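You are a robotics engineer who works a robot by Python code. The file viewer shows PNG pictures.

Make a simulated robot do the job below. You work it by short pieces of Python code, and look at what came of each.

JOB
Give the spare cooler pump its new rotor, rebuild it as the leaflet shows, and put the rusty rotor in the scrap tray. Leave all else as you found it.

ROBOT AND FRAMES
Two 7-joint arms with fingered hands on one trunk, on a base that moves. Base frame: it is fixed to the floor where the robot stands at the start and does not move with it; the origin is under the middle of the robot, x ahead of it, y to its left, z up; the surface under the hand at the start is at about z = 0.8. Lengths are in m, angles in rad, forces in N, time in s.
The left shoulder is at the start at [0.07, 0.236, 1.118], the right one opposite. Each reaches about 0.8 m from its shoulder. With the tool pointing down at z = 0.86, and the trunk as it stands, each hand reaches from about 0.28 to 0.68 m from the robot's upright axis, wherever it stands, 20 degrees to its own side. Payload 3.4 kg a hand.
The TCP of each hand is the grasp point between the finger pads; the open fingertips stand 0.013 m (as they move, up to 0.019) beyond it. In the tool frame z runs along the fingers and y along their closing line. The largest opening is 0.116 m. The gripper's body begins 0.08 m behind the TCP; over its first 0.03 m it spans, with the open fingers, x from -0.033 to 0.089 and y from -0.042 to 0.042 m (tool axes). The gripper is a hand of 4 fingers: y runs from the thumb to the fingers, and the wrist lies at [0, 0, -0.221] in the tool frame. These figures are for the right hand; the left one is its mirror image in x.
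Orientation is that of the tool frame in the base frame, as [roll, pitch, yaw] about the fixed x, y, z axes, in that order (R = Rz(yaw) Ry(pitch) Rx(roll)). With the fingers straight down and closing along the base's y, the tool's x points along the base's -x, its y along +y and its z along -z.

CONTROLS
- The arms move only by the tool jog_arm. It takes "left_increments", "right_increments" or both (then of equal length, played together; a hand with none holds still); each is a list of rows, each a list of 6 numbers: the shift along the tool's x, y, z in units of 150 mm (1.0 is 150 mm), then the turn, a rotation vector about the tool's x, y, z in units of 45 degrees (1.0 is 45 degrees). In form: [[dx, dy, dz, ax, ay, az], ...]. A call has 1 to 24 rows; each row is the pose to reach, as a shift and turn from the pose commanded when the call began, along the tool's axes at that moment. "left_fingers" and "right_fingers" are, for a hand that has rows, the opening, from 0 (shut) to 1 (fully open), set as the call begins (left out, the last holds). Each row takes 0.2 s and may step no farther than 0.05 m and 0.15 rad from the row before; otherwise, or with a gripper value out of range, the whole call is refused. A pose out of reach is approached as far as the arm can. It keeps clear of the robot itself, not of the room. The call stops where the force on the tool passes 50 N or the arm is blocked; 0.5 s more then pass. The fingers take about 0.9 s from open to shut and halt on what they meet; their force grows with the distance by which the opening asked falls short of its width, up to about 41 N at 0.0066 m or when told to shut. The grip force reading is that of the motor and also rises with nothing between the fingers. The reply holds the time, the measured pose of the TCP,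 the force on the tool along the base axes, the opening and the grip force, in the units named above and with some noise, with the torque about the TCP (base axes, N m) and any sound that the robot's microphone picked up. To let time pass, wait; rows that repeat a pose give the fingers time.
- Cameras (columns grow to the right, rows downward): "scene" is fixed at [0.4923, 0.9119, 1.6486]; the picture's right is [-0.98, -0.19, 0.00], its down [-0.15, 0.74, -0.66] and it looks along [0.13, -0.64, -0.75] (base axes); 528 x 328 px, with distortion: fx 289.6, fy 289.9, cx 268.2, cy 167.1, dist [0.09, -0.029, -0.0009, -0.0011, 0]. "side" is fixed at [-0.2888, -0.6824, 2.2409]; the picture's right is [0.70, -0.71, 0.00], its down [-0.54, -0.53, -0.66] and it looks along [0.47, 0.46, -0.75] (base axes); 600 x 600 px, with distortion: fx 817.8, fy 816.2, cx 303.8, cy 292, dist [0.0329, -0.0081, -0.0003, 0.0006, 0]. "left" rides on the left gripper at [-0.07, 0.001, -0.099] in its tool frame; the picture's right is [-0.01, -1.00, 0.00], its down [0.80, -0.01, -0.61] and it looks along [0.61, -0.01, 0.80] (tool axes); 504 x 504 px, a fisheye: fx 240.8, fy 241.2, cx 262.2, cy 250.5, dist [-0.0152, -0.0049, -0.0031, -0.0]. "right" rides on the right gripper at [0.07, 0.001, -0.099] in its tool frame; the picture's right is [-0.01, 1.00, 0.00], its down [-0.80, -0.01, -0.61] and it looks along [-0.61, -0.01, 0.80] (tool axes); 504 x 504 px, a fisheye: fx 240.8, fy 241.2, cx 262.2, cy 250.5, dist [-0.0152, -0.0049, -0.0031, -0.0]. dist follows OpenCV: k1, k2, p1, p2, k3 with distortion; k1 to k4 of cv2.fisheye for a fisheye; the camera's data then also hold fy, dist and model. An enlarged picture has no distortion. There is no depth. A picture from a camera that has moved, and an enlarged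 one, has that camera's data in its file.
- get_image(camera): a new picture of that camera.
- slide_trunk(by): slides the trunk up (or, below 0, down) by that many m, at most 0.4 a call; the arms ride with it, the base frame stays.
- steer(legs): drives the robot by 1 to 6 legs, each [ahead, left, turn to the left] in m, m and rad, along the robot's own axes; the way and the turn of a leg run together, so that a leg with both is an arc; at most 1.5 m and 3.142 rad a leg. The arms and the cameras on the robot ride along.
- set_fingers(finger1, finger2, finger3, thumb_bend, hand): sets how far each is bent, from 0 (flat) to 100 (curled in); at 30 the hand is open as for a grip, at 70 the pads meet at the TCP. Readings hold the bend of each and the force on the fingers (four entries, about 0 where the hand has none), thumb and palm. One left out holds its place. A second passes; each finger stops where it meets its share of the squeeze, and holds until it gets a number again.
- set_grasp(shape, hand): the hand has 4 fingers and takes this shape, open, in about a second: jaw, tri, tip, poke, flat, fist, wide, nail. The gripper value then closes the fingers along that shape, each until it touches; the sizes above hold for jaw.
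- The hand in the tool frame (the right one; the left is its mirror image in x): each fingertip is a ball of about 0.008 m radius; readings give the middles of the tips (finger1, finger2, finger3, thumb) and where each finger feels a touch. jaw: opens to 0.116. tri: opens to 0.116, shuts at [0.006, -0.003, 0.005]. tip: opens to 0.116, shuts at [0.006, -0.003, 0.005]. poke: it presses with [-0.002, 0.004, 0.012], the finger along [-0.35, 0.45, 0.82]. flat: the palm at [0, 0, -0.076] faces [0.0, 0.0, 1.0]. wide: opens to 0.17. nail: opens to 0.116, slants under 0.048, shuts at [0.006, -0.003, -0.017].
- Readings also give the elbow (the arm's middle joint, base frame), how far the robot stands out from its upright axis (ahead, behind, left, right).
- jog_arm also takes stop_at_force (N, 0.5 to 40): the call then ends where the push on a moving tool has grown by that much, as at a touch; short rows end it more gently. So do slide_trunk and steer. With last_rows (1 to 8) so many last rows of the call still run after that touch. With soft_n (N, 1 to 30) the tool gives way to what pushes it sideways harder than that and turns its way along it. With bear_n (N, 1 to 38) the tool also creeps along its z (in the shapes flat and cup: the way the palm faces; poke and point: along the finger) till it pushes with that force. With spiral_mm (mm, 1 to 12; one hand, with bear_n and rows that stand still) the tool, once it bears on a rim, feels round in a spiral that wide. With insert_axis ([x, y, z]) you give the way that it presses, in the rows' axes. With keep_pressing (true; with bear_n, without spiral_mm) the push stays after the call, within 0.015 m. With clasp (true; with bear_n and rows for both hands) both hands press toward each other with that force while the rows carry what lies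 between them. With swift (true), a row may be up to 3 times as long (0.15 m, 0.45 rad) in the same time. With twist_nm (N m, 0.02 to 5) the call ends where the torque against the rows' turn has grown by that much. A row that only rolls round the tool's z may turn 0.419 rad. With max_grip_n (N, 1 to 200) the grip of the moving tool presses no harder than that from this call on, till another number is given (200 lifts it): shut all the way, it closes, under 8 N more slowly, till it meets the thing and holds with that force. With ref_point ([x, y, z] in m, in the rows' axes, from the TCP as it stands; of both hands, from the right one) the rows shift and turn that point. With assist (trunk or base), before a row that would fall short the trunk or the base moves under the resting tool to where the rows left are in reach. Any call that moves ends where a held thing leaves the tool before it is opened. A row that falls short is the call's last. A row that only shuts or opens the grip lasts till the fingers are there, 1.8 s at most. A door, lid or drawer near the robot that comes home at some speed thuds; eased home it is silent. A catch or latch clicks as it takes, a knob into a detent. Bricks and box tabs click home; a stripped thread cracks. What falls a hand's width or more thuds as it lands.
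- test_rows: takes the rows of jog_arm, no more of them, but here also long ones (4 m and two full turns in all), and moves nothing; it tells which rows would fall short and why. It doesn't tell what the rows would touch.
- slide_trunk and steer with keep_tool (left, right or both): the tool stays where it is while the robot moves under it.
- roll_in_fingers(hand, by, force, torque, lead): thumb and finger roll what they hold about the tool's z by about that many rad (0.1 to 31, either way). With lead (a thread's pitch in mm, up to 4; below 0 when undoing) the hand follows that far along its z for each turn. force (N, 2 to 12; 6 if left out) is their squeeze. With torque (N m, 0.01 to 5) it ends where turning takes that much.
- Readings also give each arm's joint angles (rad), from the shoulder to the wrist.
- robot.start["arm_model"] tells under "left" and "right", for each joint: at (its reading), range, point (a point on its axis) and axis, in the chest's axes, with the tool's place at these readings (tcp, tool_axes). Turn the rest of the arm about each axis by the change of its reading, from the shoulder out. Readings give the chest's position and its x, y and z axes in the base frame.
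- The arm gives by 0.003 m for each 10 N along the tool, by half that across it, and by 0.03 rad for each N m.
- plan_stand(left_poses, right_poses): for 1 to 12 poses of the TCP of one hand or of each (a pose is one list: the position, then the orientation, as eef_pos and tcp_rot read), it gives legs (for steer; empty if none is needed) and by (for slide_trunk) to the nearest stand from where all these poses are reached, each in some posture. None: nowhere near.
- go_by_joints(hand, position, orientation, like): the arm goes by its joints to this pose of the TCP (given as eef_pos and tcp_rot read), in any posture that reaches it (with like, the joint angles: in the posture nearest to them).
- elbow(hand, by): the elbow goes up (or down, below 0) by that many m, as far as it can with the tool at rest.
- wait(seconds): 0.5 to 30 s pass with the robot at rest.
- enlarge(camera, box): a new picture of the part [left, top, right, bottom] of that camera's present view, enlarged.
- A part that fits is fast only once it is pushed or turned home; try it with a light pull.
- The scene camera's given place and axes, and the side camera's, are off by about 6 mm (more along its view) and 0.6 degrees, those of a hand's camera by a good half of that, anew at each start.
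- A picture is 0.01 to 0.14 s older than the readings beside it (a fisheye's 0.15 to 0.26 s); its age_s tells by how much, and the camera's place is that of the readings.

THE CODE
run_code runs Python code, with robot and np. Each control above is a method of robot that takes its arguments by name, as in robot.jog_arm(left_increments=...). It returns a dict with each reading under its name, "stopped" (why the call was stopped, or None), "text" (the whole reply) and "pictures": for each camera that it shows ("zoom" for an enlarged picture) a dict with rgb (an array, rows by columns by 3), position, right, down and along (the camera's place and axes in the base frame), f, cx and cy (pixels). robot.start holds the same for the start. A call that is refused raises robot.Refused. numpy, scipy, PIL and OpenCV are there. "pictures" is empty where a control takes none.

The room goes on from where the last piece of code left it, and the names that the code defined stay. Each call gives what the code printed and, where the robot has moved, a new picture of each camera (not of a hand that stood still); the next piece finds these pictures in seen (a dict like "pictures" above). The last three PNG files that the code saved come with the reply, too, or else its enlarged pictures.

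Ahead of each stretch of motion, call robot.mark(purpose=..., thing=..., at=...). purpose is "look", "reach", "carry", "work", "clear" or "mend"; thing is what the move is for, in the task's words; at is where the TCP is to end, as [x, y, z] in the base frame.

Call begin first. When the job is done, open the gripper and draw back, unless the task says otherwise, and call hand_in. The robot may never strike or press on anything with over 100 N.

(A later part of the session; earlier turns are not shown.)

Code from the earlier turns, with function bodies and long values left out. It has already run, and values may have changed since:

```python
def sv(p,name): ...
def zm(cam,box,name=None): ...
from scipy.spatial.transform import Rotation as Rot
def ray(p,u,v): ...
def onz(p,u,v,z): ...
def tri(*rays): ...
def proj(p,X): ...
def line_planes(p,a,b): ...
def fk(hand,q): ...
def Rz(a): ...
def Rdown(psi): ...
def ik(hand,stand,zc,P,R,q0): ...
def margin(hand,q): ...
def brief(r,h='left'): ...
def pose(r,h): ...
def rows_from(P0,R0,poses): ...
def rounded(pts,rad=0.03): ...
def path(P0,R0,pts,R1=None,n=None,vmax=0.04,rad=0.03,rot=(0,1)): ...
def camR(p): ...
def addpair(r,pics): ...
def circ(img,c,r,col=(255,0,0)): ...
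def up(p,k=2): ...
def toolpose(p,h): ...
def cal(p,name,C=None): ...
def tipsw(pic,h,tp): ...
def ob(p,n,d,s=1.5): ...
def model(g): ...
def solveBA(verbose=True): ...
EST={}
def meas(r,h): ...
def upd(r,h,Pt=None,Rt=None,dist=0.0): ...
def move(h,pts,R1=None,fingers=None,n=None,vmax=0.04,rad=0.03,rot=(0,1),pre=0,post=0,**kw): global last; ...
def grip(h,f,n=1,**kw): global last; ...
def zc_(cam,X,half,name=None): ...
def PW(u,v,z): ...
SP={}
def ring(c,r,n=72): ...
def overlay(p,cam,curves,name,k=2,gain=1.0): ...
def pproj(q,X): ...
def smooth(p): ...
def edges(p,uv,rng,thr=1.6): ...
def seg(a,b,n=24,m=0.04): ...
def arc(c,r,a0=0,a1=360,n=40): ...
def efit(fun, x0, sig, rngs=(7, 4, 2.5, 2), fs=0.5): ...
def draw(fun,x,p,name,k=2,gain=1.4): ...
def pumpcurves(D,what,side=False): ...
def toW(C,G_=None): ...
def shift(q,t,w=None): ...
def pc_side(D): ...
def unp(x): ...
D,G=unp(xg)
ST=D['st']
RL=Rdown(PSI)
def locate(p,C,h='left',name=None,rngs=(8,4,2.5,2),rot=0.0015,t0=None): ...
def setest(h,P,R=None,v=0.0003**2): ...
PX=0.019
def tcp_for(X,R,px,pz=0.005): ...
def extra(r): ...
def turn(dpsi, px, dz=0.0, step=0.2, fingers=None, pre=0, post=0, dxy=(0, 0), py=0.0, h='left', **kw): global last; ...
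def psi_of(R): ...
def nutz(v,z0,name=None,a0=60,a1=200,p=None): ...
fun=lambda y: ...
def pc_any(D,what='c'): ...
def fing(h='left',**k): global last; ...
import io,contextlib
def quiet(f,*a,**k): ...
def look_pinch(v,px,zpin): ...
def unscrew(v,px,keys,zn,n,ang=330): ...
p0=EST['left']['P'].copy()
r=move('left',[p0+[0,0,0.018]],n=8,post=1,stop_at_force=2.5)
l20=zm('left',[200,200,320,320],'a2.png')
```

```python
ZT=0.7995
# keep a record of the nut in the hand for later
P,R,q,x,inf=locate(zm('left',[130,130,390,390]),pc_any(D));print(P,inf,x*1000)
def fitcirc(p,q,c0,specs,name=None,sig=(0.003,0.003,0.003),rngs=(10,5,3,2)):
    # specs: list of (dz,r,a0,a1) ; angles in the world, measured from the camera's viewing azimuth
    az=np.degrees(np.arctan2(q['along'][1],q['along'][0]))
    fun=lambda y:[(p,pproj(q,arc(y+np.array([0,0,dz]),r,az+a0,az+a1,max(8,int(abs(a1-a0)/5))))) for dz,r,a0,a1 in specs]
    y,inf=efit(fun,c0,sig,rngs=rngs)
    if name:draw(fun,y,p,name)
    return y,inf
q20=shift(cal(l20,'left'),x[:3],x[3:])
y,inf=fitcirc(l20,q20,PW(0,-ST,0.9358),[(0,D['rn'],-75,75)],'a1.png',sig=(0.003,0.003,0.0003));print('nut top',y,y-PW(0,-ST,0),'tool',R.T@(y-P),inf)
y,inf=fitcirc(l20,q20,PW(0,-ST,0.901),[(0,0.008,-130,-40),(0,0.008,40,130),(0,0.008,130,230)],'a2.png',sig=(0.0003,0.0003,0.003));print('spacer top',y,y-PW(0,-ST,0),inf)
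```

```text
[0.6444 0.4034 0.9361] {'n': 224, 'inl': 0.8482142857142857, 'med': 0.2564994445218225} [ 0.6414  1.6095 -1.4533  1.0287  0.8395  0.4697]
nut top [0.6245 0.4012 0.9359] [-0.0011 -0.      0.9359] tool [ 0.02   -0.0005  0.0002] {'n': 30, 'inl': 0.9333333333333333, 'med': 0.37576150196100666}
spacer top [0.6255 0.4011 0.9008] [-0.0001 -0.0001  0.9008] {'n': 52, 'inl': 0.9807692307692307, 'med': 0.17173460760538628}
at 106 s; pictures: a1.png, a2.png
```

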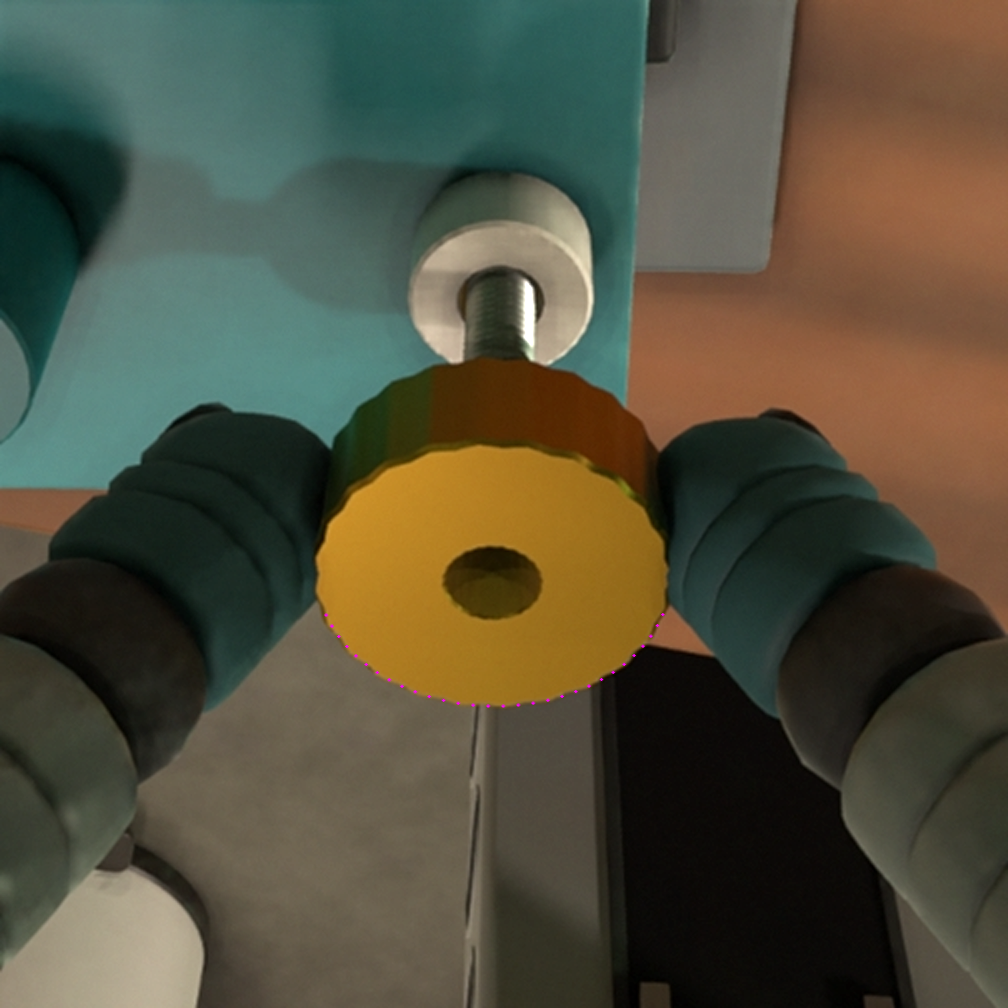

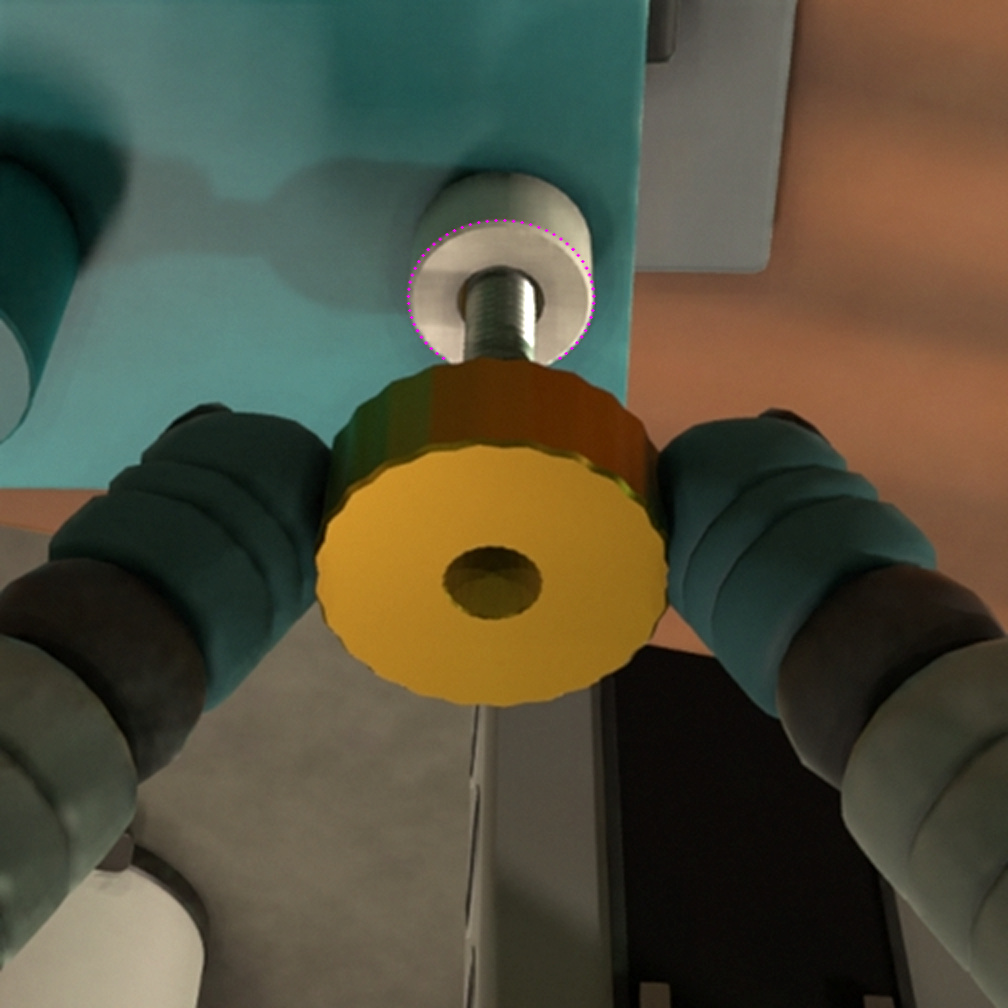

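```python
tg=tcp_for((0.545,0.325,0),RL,PX);tg[2]=0.815
robot.mark(purpose='carry',thing='right thumb nut',at=tg.tolist())
p=EST['left']['P']
r=move('left',[(p[0]-0.02,p[1]-0.025,0.946),(tg[0],tg[1],0.93),tg+[0,0,0.006]],RL,n=18,rad=0.05,rot=(0,0.75))
r=move('left',[tg+[0,0,-0.004]],n=6,stop_at_force=2.0)
s21=zc_('side',(0.545,0.325,0.81),20,'a1.png');l21=zm('left',[200,200,320,320],'a2.png')
```

```text
t 109.7 stop None | left pos [0.5466, 0.3069, 0.8209] rot [-3.137, -0.002, 1.652] F [-0.1, -0.2, -0.2] T [0.0, -0.02, 0.03] gap 0.1718 grip 3.0 ff [0.0, 2.8, 2.7, 0.1, 0.0, 0.0]
  est [0.5465 0.3065 0.8213] [-3.1394 -0.0008  1.6533] meas-pred [-0.1146  0.604   0.3418] rd-cam [ 0.2626  0.4598 -0.8835]
t 111.2 stop stopped in row 5 (left hand): the force on the tool changed by as much as was asked; the commanded pose now lies on the row's line, as far along as the tool got | left pos [0.545, 0.3053, 0.8162] rot [-3.137, -0.002, 1.652] F [1.3, 0.0, 0.6] T [-0.05, -0.01, 0.03] gap 0.1718 grip 2.3 ff [0.0, 2.6, 2.5, 0.0, 0.0, 0.0]
  >> ["stopped in row 5 (left hand): the force on the tool changed by as much as was asked; the commanded pose now lies on the row's line, as far along as the tool got"]
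  est [0.545  0.306  0.8166] [-3.1384 -0.0012  1.6533] meas-pred [-1.5645 -0.0759  5.6135] rd-cam [-0.0377 -1.3803 -0.8271]
at 111 s; pictures: scene, left, side, a1.png, a2.png
```

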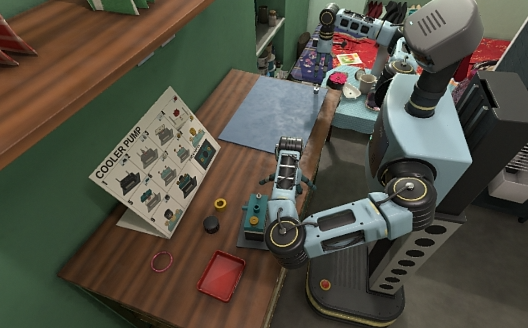

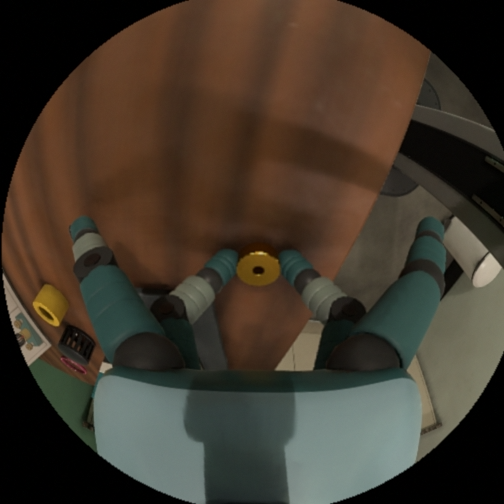

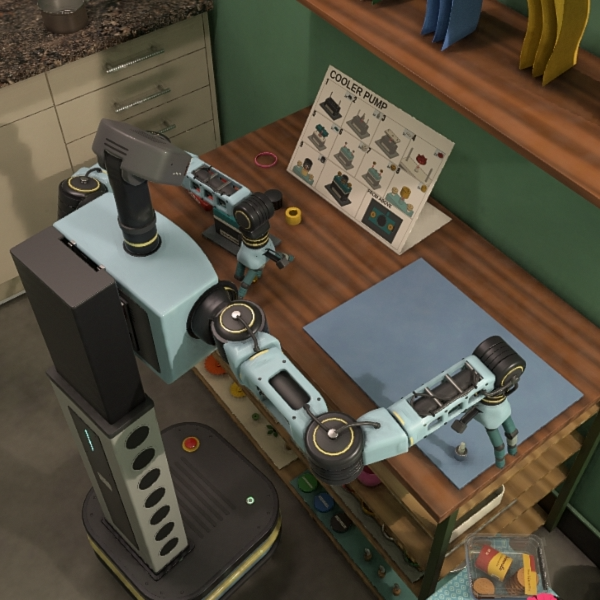

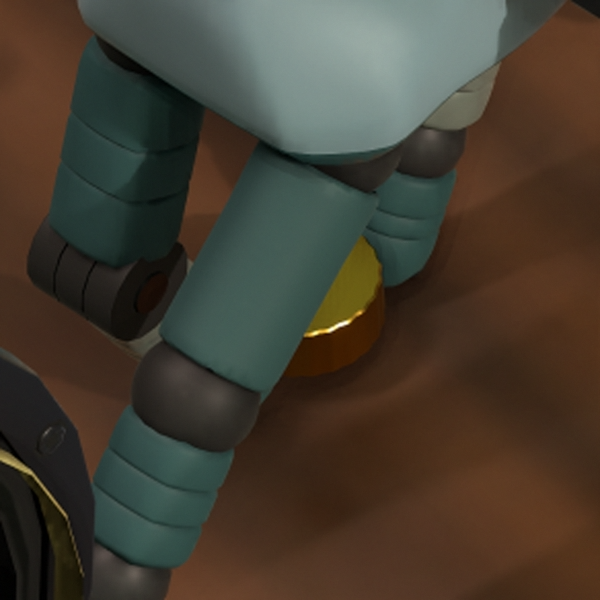

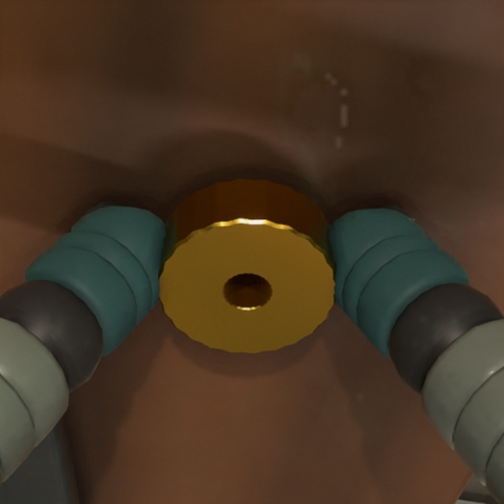

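```python
robot.mark(purpose='clear',thing='right thumb nut',at=EST['left']['P'].tolist())
r=fing(finger2=57,finger3=57); upd(r,'left')
def camq(p,h='left'):
    # hand picture placed by the filtered hand pose
    P,R=toolpose(p,h);q=cal(p,h);E=EST[h];Rw=E['R']@R.T
    q2=shift(q,np.zeros(3),Rot.from_matrix(Rw).as_rotvec());q2['position']=E['P']+Rw@(q['position']-P);return q2
l22=zm('left',[200,200,320,320]);q=camq(l22);E=EST['left']
y,inf=fitcirc(l22,q,E['P']+E['R']@np.array([0.0195,0,0.002]),[(0,D['rn'],-80,80),(0,D['rn']-0.0003,120,240)],'a1.png');print(y,E['R'].T@(y-E['P']),inf)
SP['nutR']=y.copy()
```

```text
fing t 112.4 bend [0.0, 56.0, 56.0, 5.0] ff [0.1, 0.0, 0.0, 0.0, 0.0, 0.0] F [0.4, -0.3, 0.1] tips [[-0.0192, 0.095, -0.0125], [0.0182, 0.0288, 0.0051], [0.019, -0.0279, 0.0058], [-0.018, -0.0924, -0.0114]] touch None None
  est [0.545  0.306  0.8168] [-3.1379 -0.0013  1.6532] meas-pred [-0.0493 -0.0124  0.2911] rd-cam [-0.139  -1.3554 -0.8093]
[0.5432 0.3226 0.8188] [ 0.0167 -0.0004 -0.002 ] {'n': 54, 'inl': 0.8333333333333334, 'med': 0.5656815793369613}
at 112 s; pictures: scene, side, a1.png
```

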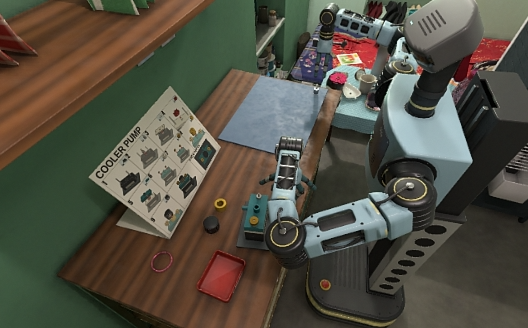

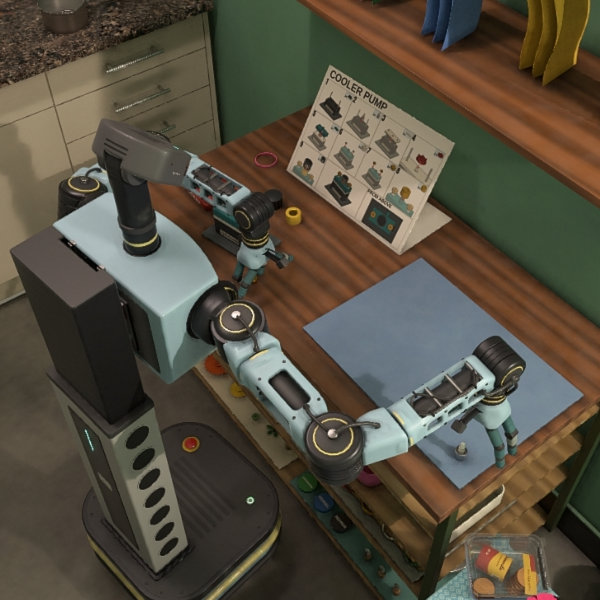

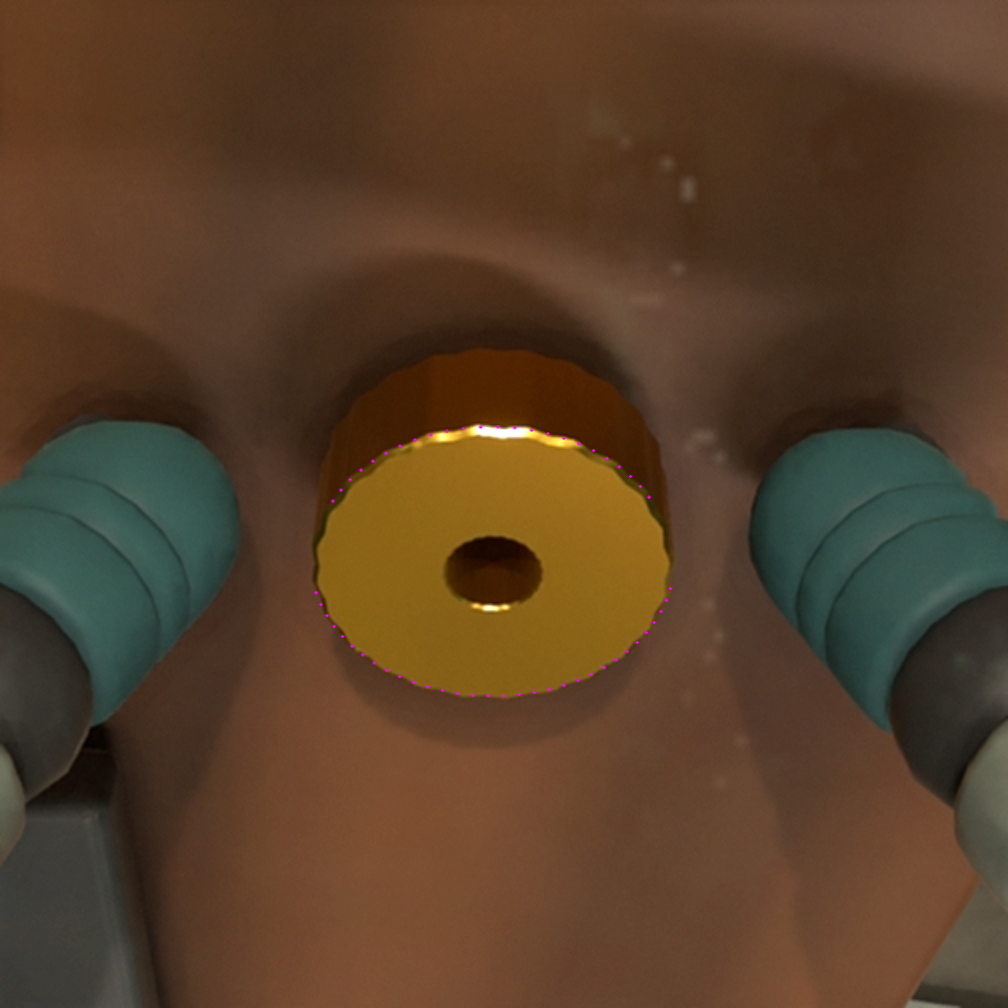

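```python
SP['nutR']=EST['left']['P']+EST['left']['R']@np.array([0.019,-0.0004,0]); REF={'nutR':l22}
R35=Rdown(np.radians(35))
tg=tcp_for(PW(0,ST,0.9110),R35,PX)
robot.mark(purpose='reach',thing='left thumb nut',at=tg.tolist())
p=EST['left']['P']
r=move('left',[(p[0],p[1],0.94),(tg[0],tg[1],0.955),tg],R35,n=18,post=2,rad=0.035,rot=(0.25,0.85),max_grip_n=40)
e,inf,P,R=look_pinch(ST,PX,0.9110);print(e*1000,inf)
s23=zc_('side',PW(0,ST,0.915),30,'a1.png');l23=zm('left',[130,130,390,390],'a2.png')
```

```text
t 116.5 stop None | left pos [0.6027, 0.4867, 0.9152] rot [3.138, -0.002, 0.61] F [0.0, -0.7, 0.1] T [0.0, 0.0, 0.02] gap 0.1697 grip 0.1 ff [0.1, 0.0, 0.0, 0.0, 0.0, 0.0]
  est [0.6021 0.4864 0.9155] [ 3.1399 -0.001   0.6108] meas-pred [ 0.0275  1.0466 -0.5818] rd-cam [ 1.2345  0.1727 -0.4363]
[-1.0922 -0.6153  0.7309] {'n': 142, 'inl': 0.9225352112676056, 'med': 0.18721655400948095}
at 117 s; pictures: scene, left, side, a1.png, a2.png
```

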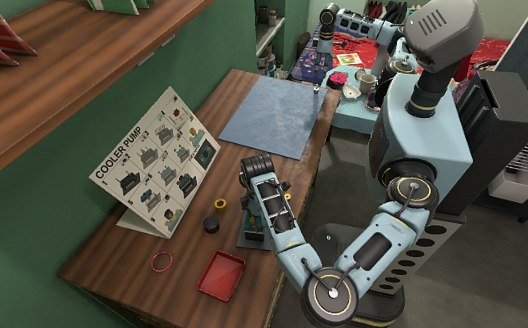

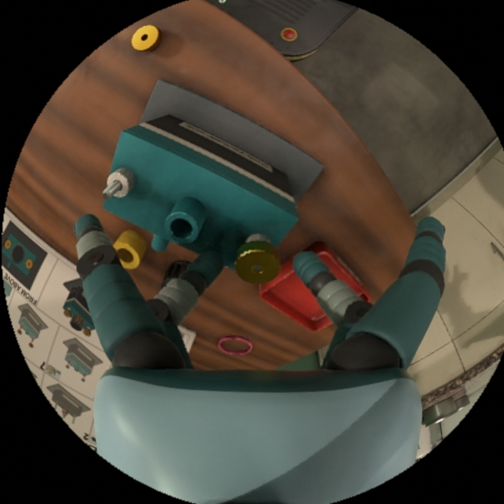

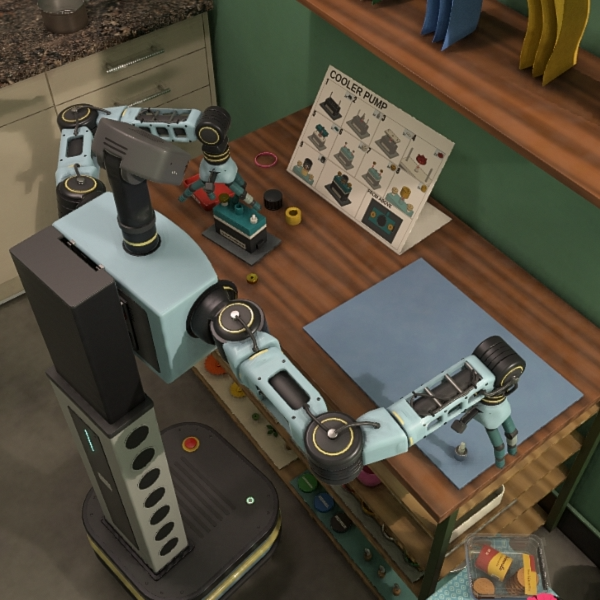

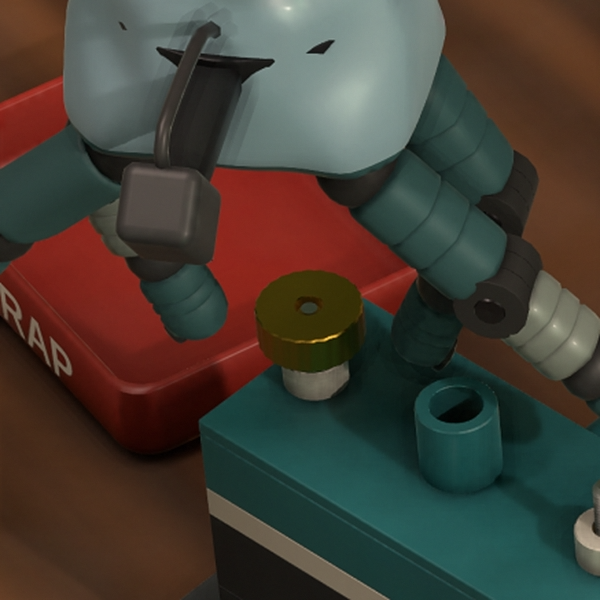

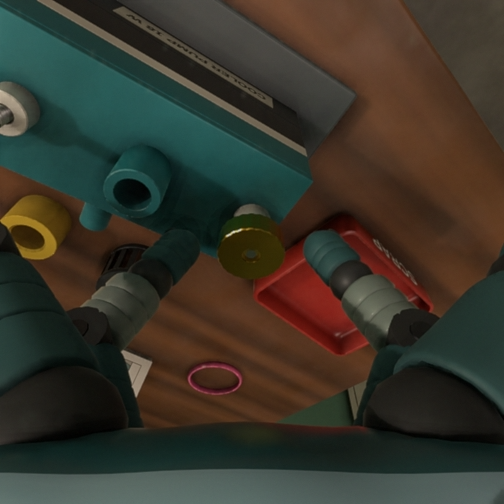

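```python
print([l for l in r['text'].split('\n') if 'allow' in l], r['left_joint angles'])
robot.mark(purpose='work',thing='left thumb nut: unscrew it',at=EST['left']['P'].tolist())
r=fing(finger2=70,finger3=70)
r=turn(np.radians(150),0.018,dz=0.0005,step=0.14,post=1,twist_nm=0.09)
print(r['left_fingertips'],r.get('left_touch'))
print(nutz(ST,D['zn']+0.0003,'a1.png',a0=-10,a1=70))
```

```text
["left joints allow a turn about the tool's z of: [2.967, -2.967]"] [1.384, 1.066, -1.309, 2.089, 1.539, -1.695, 0.049]
  fing t 117.4 bend [0.0, 62.0, 63.0, 5.0] ff [0.0, 8.2, 8.2, 0.0, 0.0, 0.1] F [0.1, 0.6, 4.4] tips [[-0.0197, 0.0913, -0.0113], [0.0188, 0.0177, 0.0082], [0.019, -0.017, 0.0077], [-0.018, -0.0924, -0.0114]] touch [None, [0.0192, 0.0133, 0.0083], [0.0188, -0.0122, 0.008], None] None
t 122.0 stop None | left pos [0.6355, 0.4974, 0.9168] rot [-3.14, -0.001, -3.054] F [1.4, -0.5, 2.9] T [0.0, 0.03, -0.04] gap 0.1697 grip 8.2 ff [0.0, 8.4, 8.4, 0.0, 0.1, 0.1]
  >> ["left joints allow a turn about the tool's z of: [5.585, -0.349]"]
  est [0.6352 0.4977 0.9163] [-3.1402  0.0006 -3.0548] meas-pred [ 0.6976 -0.9044  0.3815] rd-cam [0.098  0.0566 0.6468]
  pinch pt [0.6172 0.4962 0.9113] psi 184.97190483047856 meanF None
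[[-0.0197, 0.0913, -0.0113], [0.0188, 0.0177, 0.0082], [0.019, -0.017, 0.0077], [-0.018, -0.0924, -0.0114]] [None, [0.0187, 0.0107, 0.0076], [0.0179, -0.0124, 0.0078], None]
(array([ 0.9158, -0.    ,  0.    ]), {'n': 40, 'inl': 1.0, 'med': 0.293987211190673})
at 122 s; pictures: scene, left, side, a1.png
```

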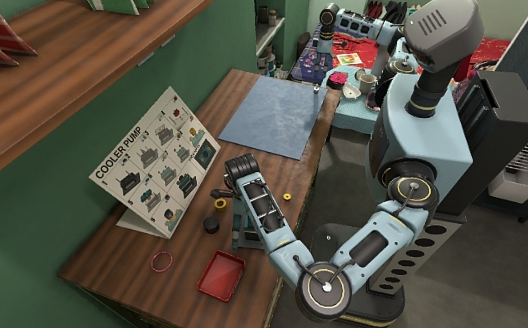

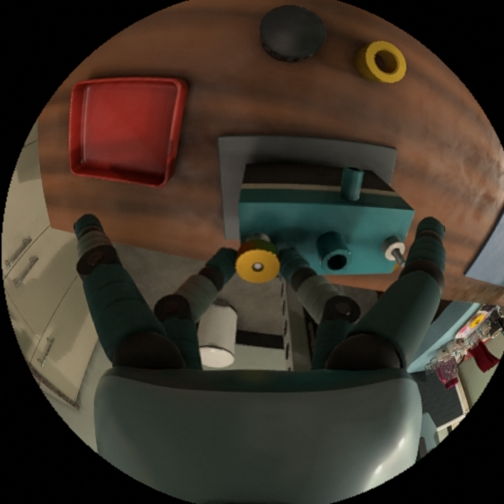

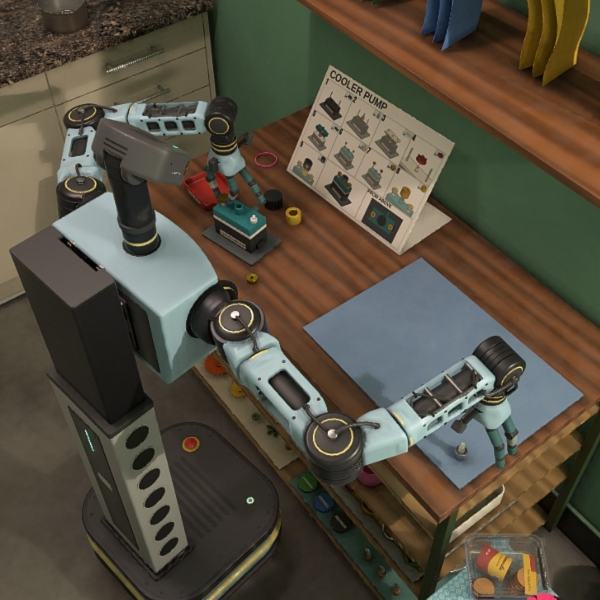

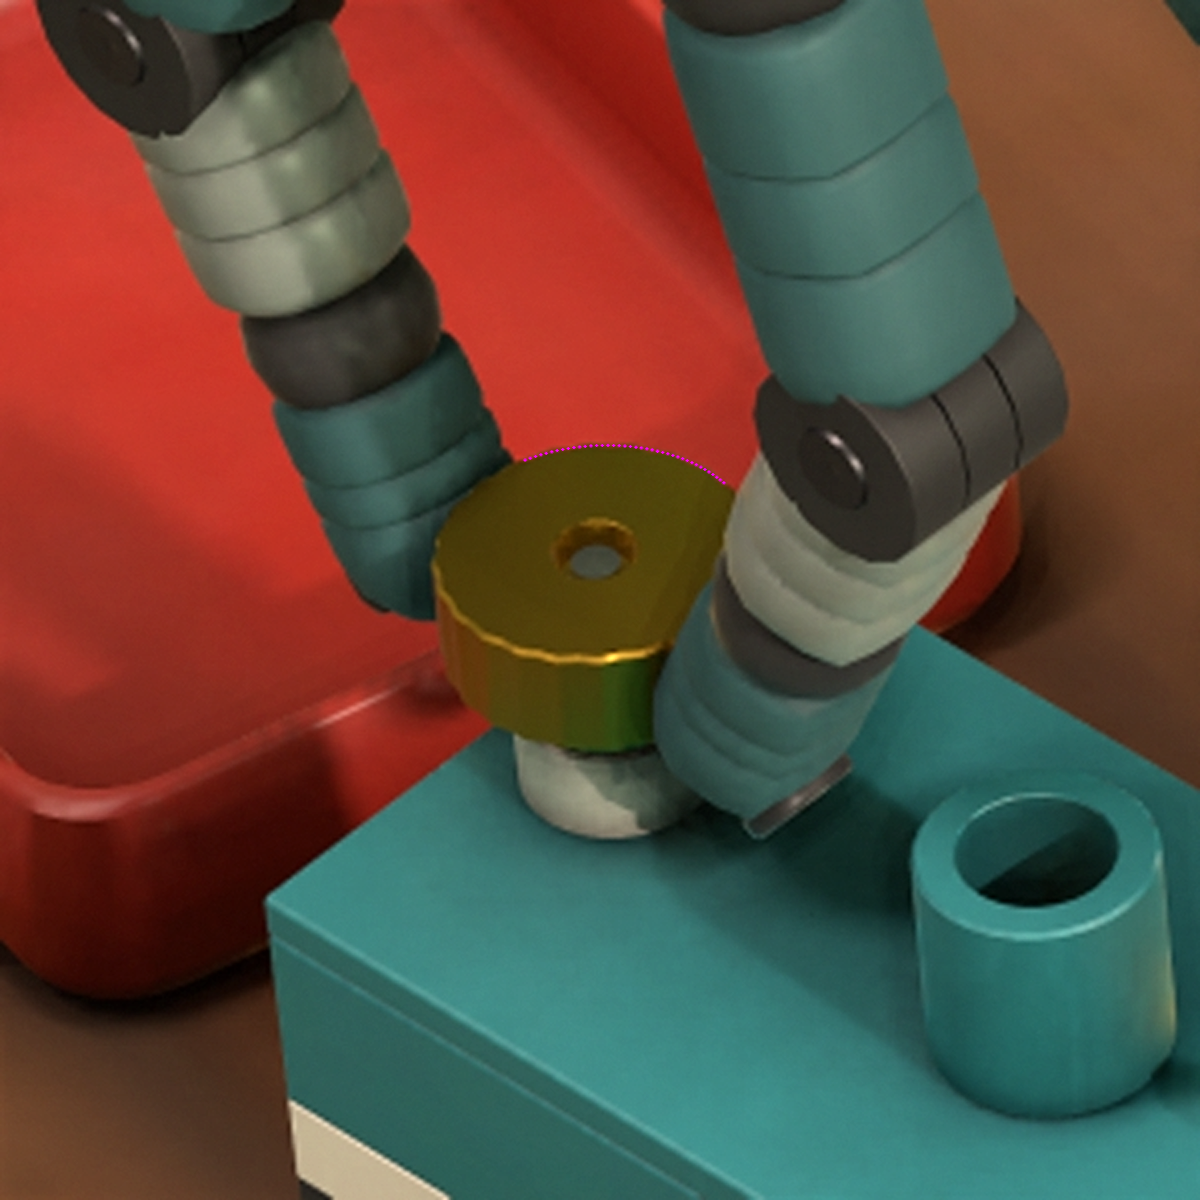

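```python
def cycle(v,px,keys,zn,back,fwd,dzs,g=20,tw=0.25):
    e,inf,P,R=look_pinch(v,px,zn-0.0047)
    good=inf['inl']>0.6 and np.abs(e).max()<0.004
    c=0.6*e if good else np.zeros(3); c[np.abs(c)<0.0002]=0
    r=quiet(fing,**{k:59 for k in keys})
    r=quiet(turn,np.radians(back),px,dz=c[2],dxy=c[:2],step=0.36,swift=True,max_grip_n=g)
    if r['stopped']:return r,zn
    r=quiet(fing,**{k:70 for k in keys}); ff=r['left_finger forces']
    r=quiet(turn,np.radians(fwd),px,dz=dzs,step=0.33,post=1,swift=True,twist_nm=tw)
    z,i2=nutz(v,zn+dzs,a0=-10,a1=70)
    print('t',r['time'],'e',(e*1000).round(1),round(inf['inl'],2),'ff',ff[:4],r['left_finger forces'][:4],'F',r['left_ft_force'],'T',r['left_torque'],'nut z',round(z[0],4),round(i2['inl'],2),'j7',r['left_joint angles'][6])
    return r,z[0]
FAR=('finger2','finger3')
r,zn=cycle(ST,PX,FAR,0.9158,-315,330,0.0008)
if not r['stopped']: r,zn=cycle(ST,PX,FAR,zn,-330,330,0.0008)
if not r['stopped']:
    p0=EST['left']['P'].copy()
    r=move('left',[p0+[0,0,0.018]],n=8,post=1,stop_at_force=2.5)
    print(r['left_fingertips'],r.get('left_touch'))
s24=zc_('side',PW(0,ST,0.915),20,'a1.png');l24=zm('left',[200,200,320,320],'a2.png')
```

```text
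t 132.7 e [ 1.4 -0.3  0.1] 0.88 ff [0.1, 4.0, 3.4, 0.0] [0.0, 4.2, 4.1, 0.1] F [1.6, 0.0, 1.4] T [0.03, -0.03, -0.02] nut z 0.9167 0.97 j7 2.817
t 143.3 e [ 0.3 -2.4  0.2] 0.75 ff [0.1, 4.4, 4.2, 0.0] [0.0, 4.6, 4.7, 0.1] F [1.3, 0.4, 0.4] T [0.02, 0.02, -0.05] nut z 0.9175 1.0 j7 2.817
t 144.5 stop stopped in row 3 (left hand): the force on the tool changed by as much as was asked; the commanded pose now lies on the row's line, as far along as the tool got | left pos [0.6356, 0.5019, 0.9171] rot [-3.137, -0.002, -2.792] F [0.9, -0.1, -0.1] T [0.01, 0.02, 0.01] gap 0.171 grip 4.0 ff [0.0, 4.4, 4.4, 0.0, 0.0, 0.0]
  >> ["stopped in row 3 (left hand): the force on the tool changed by as much as was asked; the commanded pose now lies on the row's line, as far along as the tool got"]
  est [0.636  0.502  0.9176] [-3.1374 -0.0008 -2.7916] meas-pred [  0.191    0.3021 -17.6516] rd-cam [-0.8548 -0.24   -1.0568]
[[-0.0196, 0.0937, -0.0136], [0.0197, 0.0193, 0.0065], [0.0195, -0.0177, 0.0077], [-0.018, -0.0924, -0.0114]] [None, [0.0188, 0.0128, 0.0071], [0.0173, -0.0127, 0.0073], None]
at 144 s; pictures: scene, left, side, a1.png, a2.png
```

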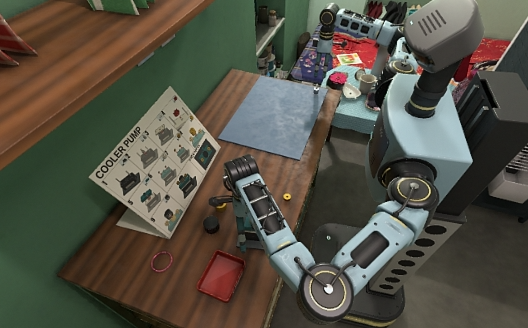

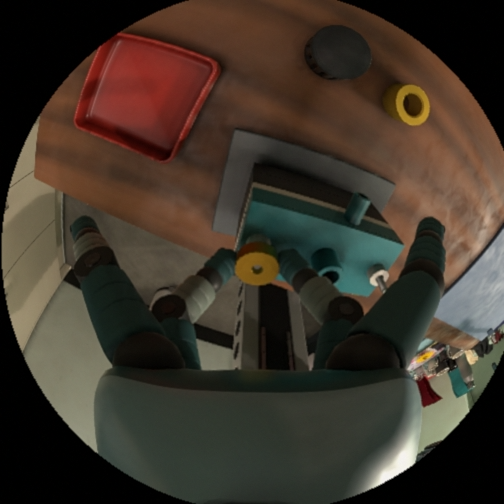

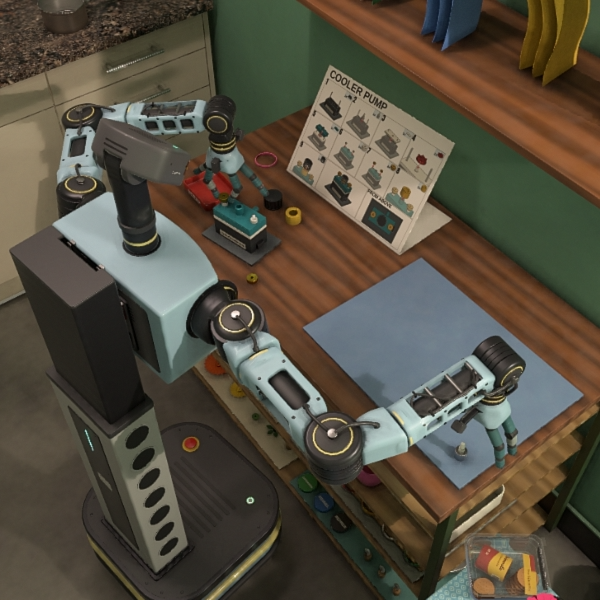

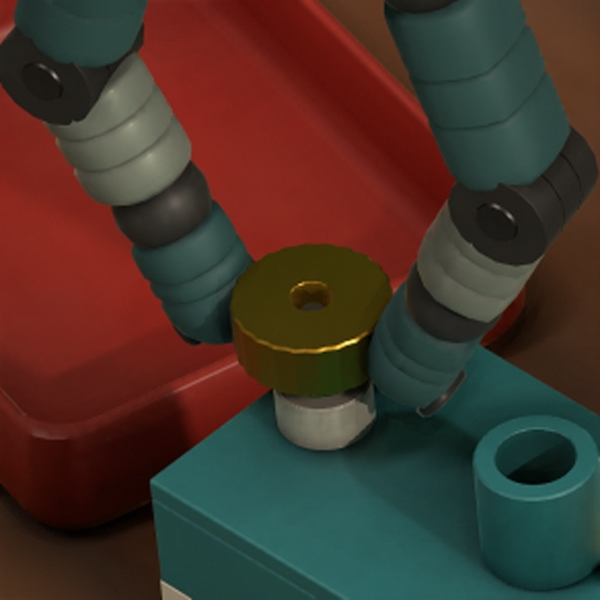

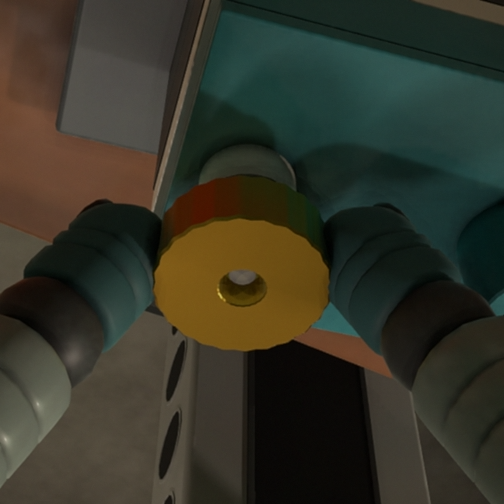

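```python
r,zn=cycle(ST,PX,FAR,0.9175,-330,330,0.0008)
if not r['stopped']:
    p0=EST['left']['P'].copy()
    r=move('left',[p0+[0,0,0.019]],n=8,post=1,stop_at_force=2.5)
    print(r['left_fingertips'],r.get('left_touch'))
s24=zc_('side',PW(0,ST,0.915),20,'a1.png');l24=zm('left',[200,200,320,320],'a2.png')
```

```text
t 154.9 e [-0.4 -1.7 -0.4] 0.79 ff [0.1, 3.7, 3.6, 0.0] [0.0, 3.6, 3.3, 0.0] F [1.5, 1.7, -0.1] T [-0.01, -0.01, 0.03] nut z 0.918 0.9 j7 2.824
t 156.9 stop None | left pos [0.6346, 0.5009, 0.937] rot [-3.138, -0.001, -2.792] F [-0.8, -0.3, -0.2] T [-0.03, 0.0, 0.02] gap 0.171 grip 3.2 ff [0.0, 3.4, 3.5, 0.0, 0.0, 0.0]
  est [0.6352 0.5007 0.9372] [-3.1377 -0.0011 -2.7915] meas-pred [ 0.1015 -0.6325 -0.0077] rd-cam [-1.3485  1.0865 -0.4145]
[[-0.0196, 0.0937, -0.0136], [0.0192, 0.0184, 0.0071], [0.0188, -0.0174, 0.0081], [-0.018, -0.0924, -0.0114]] [None, [0.0195, 0.0133, 0.0078], [0.0179, -0.0119, 0.008], None]
at 157 s; pictures: scene, left, side, a1.png, a2.png
```

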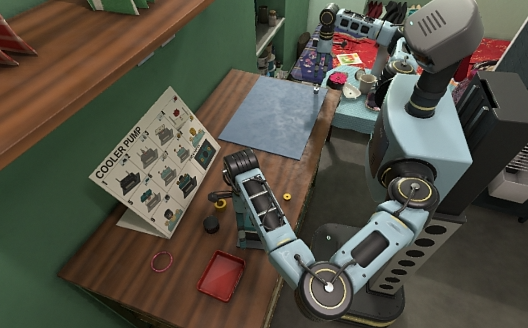

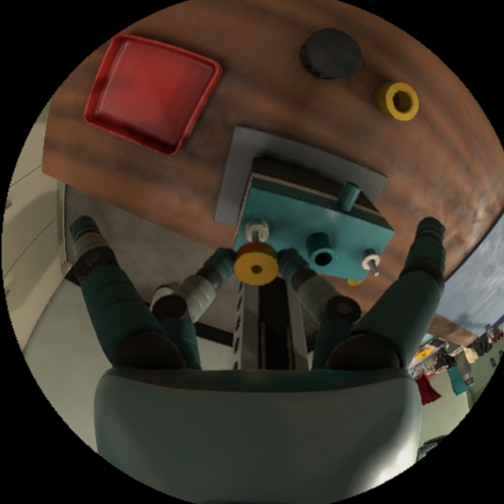

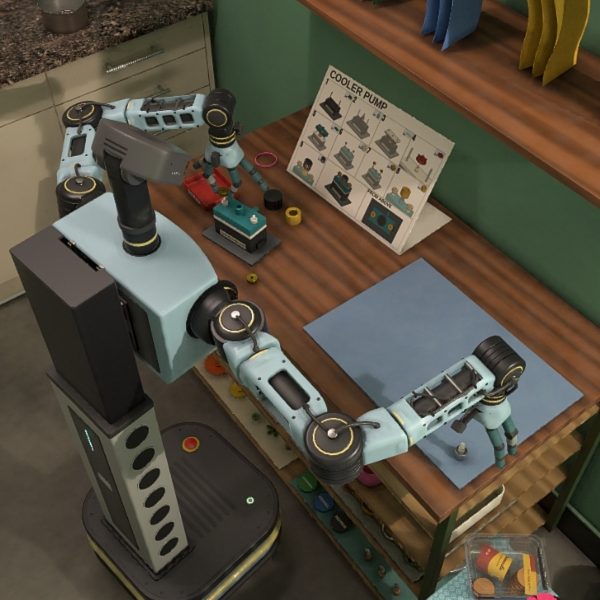

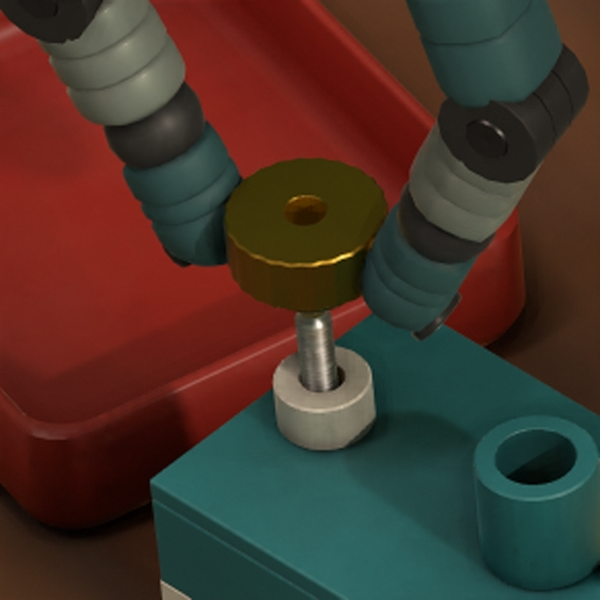

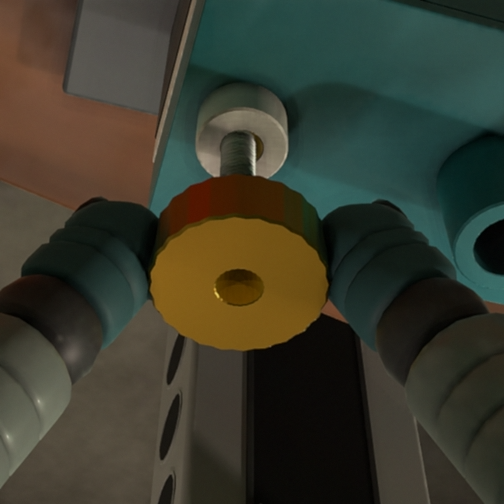

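```python
def put_pair(name,xy,zc,thing,R1=RL,px=PX,zup=0.948,n=19,opn=58):
    tg=tcp_for((xy[0],xy[1],0),R1,px);tg[2]=zc
    robot.mark(purpose='carry',thing=thing,at=tg.tolist())
    p=EST['left']['P']; d=(tg-p);d[2]=0;d/=np.linalg.norm(d)
    r=move('left',[np.r_[(p+0.03*d)[:2],zup],(tg[0],tg[1],zup-0.008),tg+[0,0,0.005]],R1,n=n,rad=0.045,rot=(0,0.75))
    r=move('left',[tg+[0,0,-0.004]],n=6,stop_at_force=2.0)
    return r
r=put_pair('nutL',(0.545,0.28),0.8166,'left thumb nut')
l25=zm('left',[200,200,320,320],'a1.png')
if r['stopped']:
    robot.mark(purpose='clear',thing='left thumb nut',at=EST['left']['P'].tolist())
    r=fing(finger2=59,finger3=59); upd(r,'left')
    SP['nutL']=EST['left']['P']+EST['left']['R']@np.array([0.019,0,0]); REF['nutL']=zm('left',[200,200,320,320],'a2.png')
s25=zc_('side',PW(0,0,0.9),28,'a3.png')
```

```text
Traceback (most recent call last):
  File "code50", line 9, in <module>
    r=put_pair('nutL',(0.545,0.28),0.8166,'left thumb nut')
  File "code50", line 6, in put_pair
    r=move('left',[np.r_[(p+0.03*d)[:2],zup],(tg[0],tg[1],zup-0.008),tg+[0,0,0.005]],R1,n=n,rad=0.045,rot=(0,0.75))
  File "code17", line 31, in move
    r=robot.jog_arm(**a,**kw); last=r; brief(r,h)
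Refused: row 5 steps farther than a row can; nothing moved
at 157 s; pictures: scene, side
```

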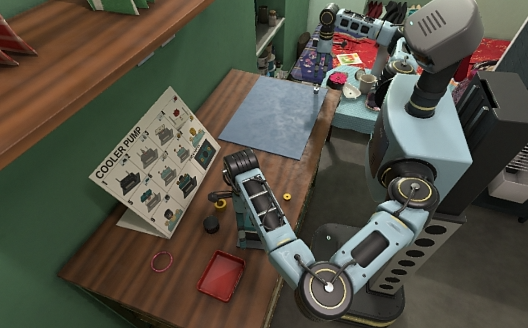

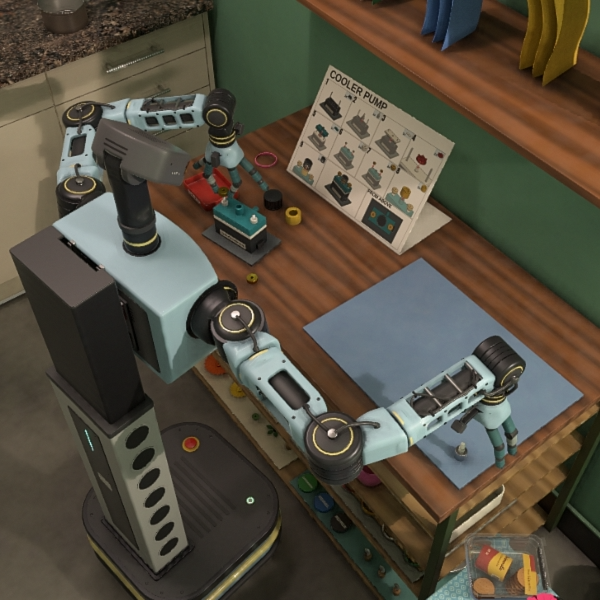

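```python
r=put_pair('nutL',(0.545,0.28),0.8166,'left thumb nut',n=22)
l25=zm('left',[200,200,320,320],'a1.png')
if r['stopped']:
    robot.mark(purpose='clear',thing='left thumb nut',at=EST['left']['P'].tolist())
    r=fing(finger2=59,finger3=59); upd(r,'left')
    SP['nutL']=EST['left']['P']+EST['left']['R']@np.array([0.019,0,0]); REF['nutL']=zm('left',[200,200,320,320],'a2.png')
s25=zc_('side',PW(0,0,0.9),28,'a3.png')
```

```text
t 161.8 stop None | left pos [0.5471, 0.2601, 0.821] rot [3.141, -0.003, 1.652] F [-0.6, -0.2, 0.1] T [-0.02, 0.06, 0.02] gap 0.171 grip 3.5 ff [0.1, 3.3, 3.2, 0.1, 0.0, 0.0]
  est [0.5471 0.2608 0.8211] [ 3.1411 -0.0022  1.6529] meas-pred [ 0.5612 -0.313  -0.5981] rd-cam [-0.089  -1.3062 -0.0039]
t 163.3 stop stopped in row 5 (left hand): the force on the tool changed by as much as was asked; the commanded pose now lies on the row's line, as far along as the tool got | left pos [0.5456, 0.2612, 0.8179] rot [3.141, -0.003, 1.652] F [-0.2, 0.4, -1.0] T [-0.02, 0.02, -0.03] gap 0.171 grip 3.1 ff [0.0, 3.4, 3.4, 0.0, 0.0, 0.0]
  >> ["stopped in row 5 (left hand): the force on the tool changed by as much as was asked; the commanded pose now lies on the row's line, as far along as the tool got"]
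  est [0.5459 0.2612 0.8176] [ 3.141  -0.0028  1.6526] meas-pred [-0.6893  0.0905  4.9544] rd-cam [-0.5881  0.0869  0.6912]
  fing t 164.5 bend [0.0, 59.0, 59.0, 5.0] ff [0.0, 0.0, 0.0, 0.0, 0.1, 0.0] F [0.1, -0.9, 1.2] tips [[-0.0196, 0.0937, -0.0136], [0.0186, 0.0239, 0.0046], [0.0194, -0.0245, 0.0051], [-0.018, -0.0924, -0.0114]] touch None None
  est [0.5458 0.2611 0.8176] [ 3.1409 -0.0034  1.6527] meas-pred [-0.1658 -0.021   0.1111] rd-cam [ 2.5434 -0.8711  0.2691]
at 164 s; pictures: scene, left, side, a1.png, a2.png, a3.png
```

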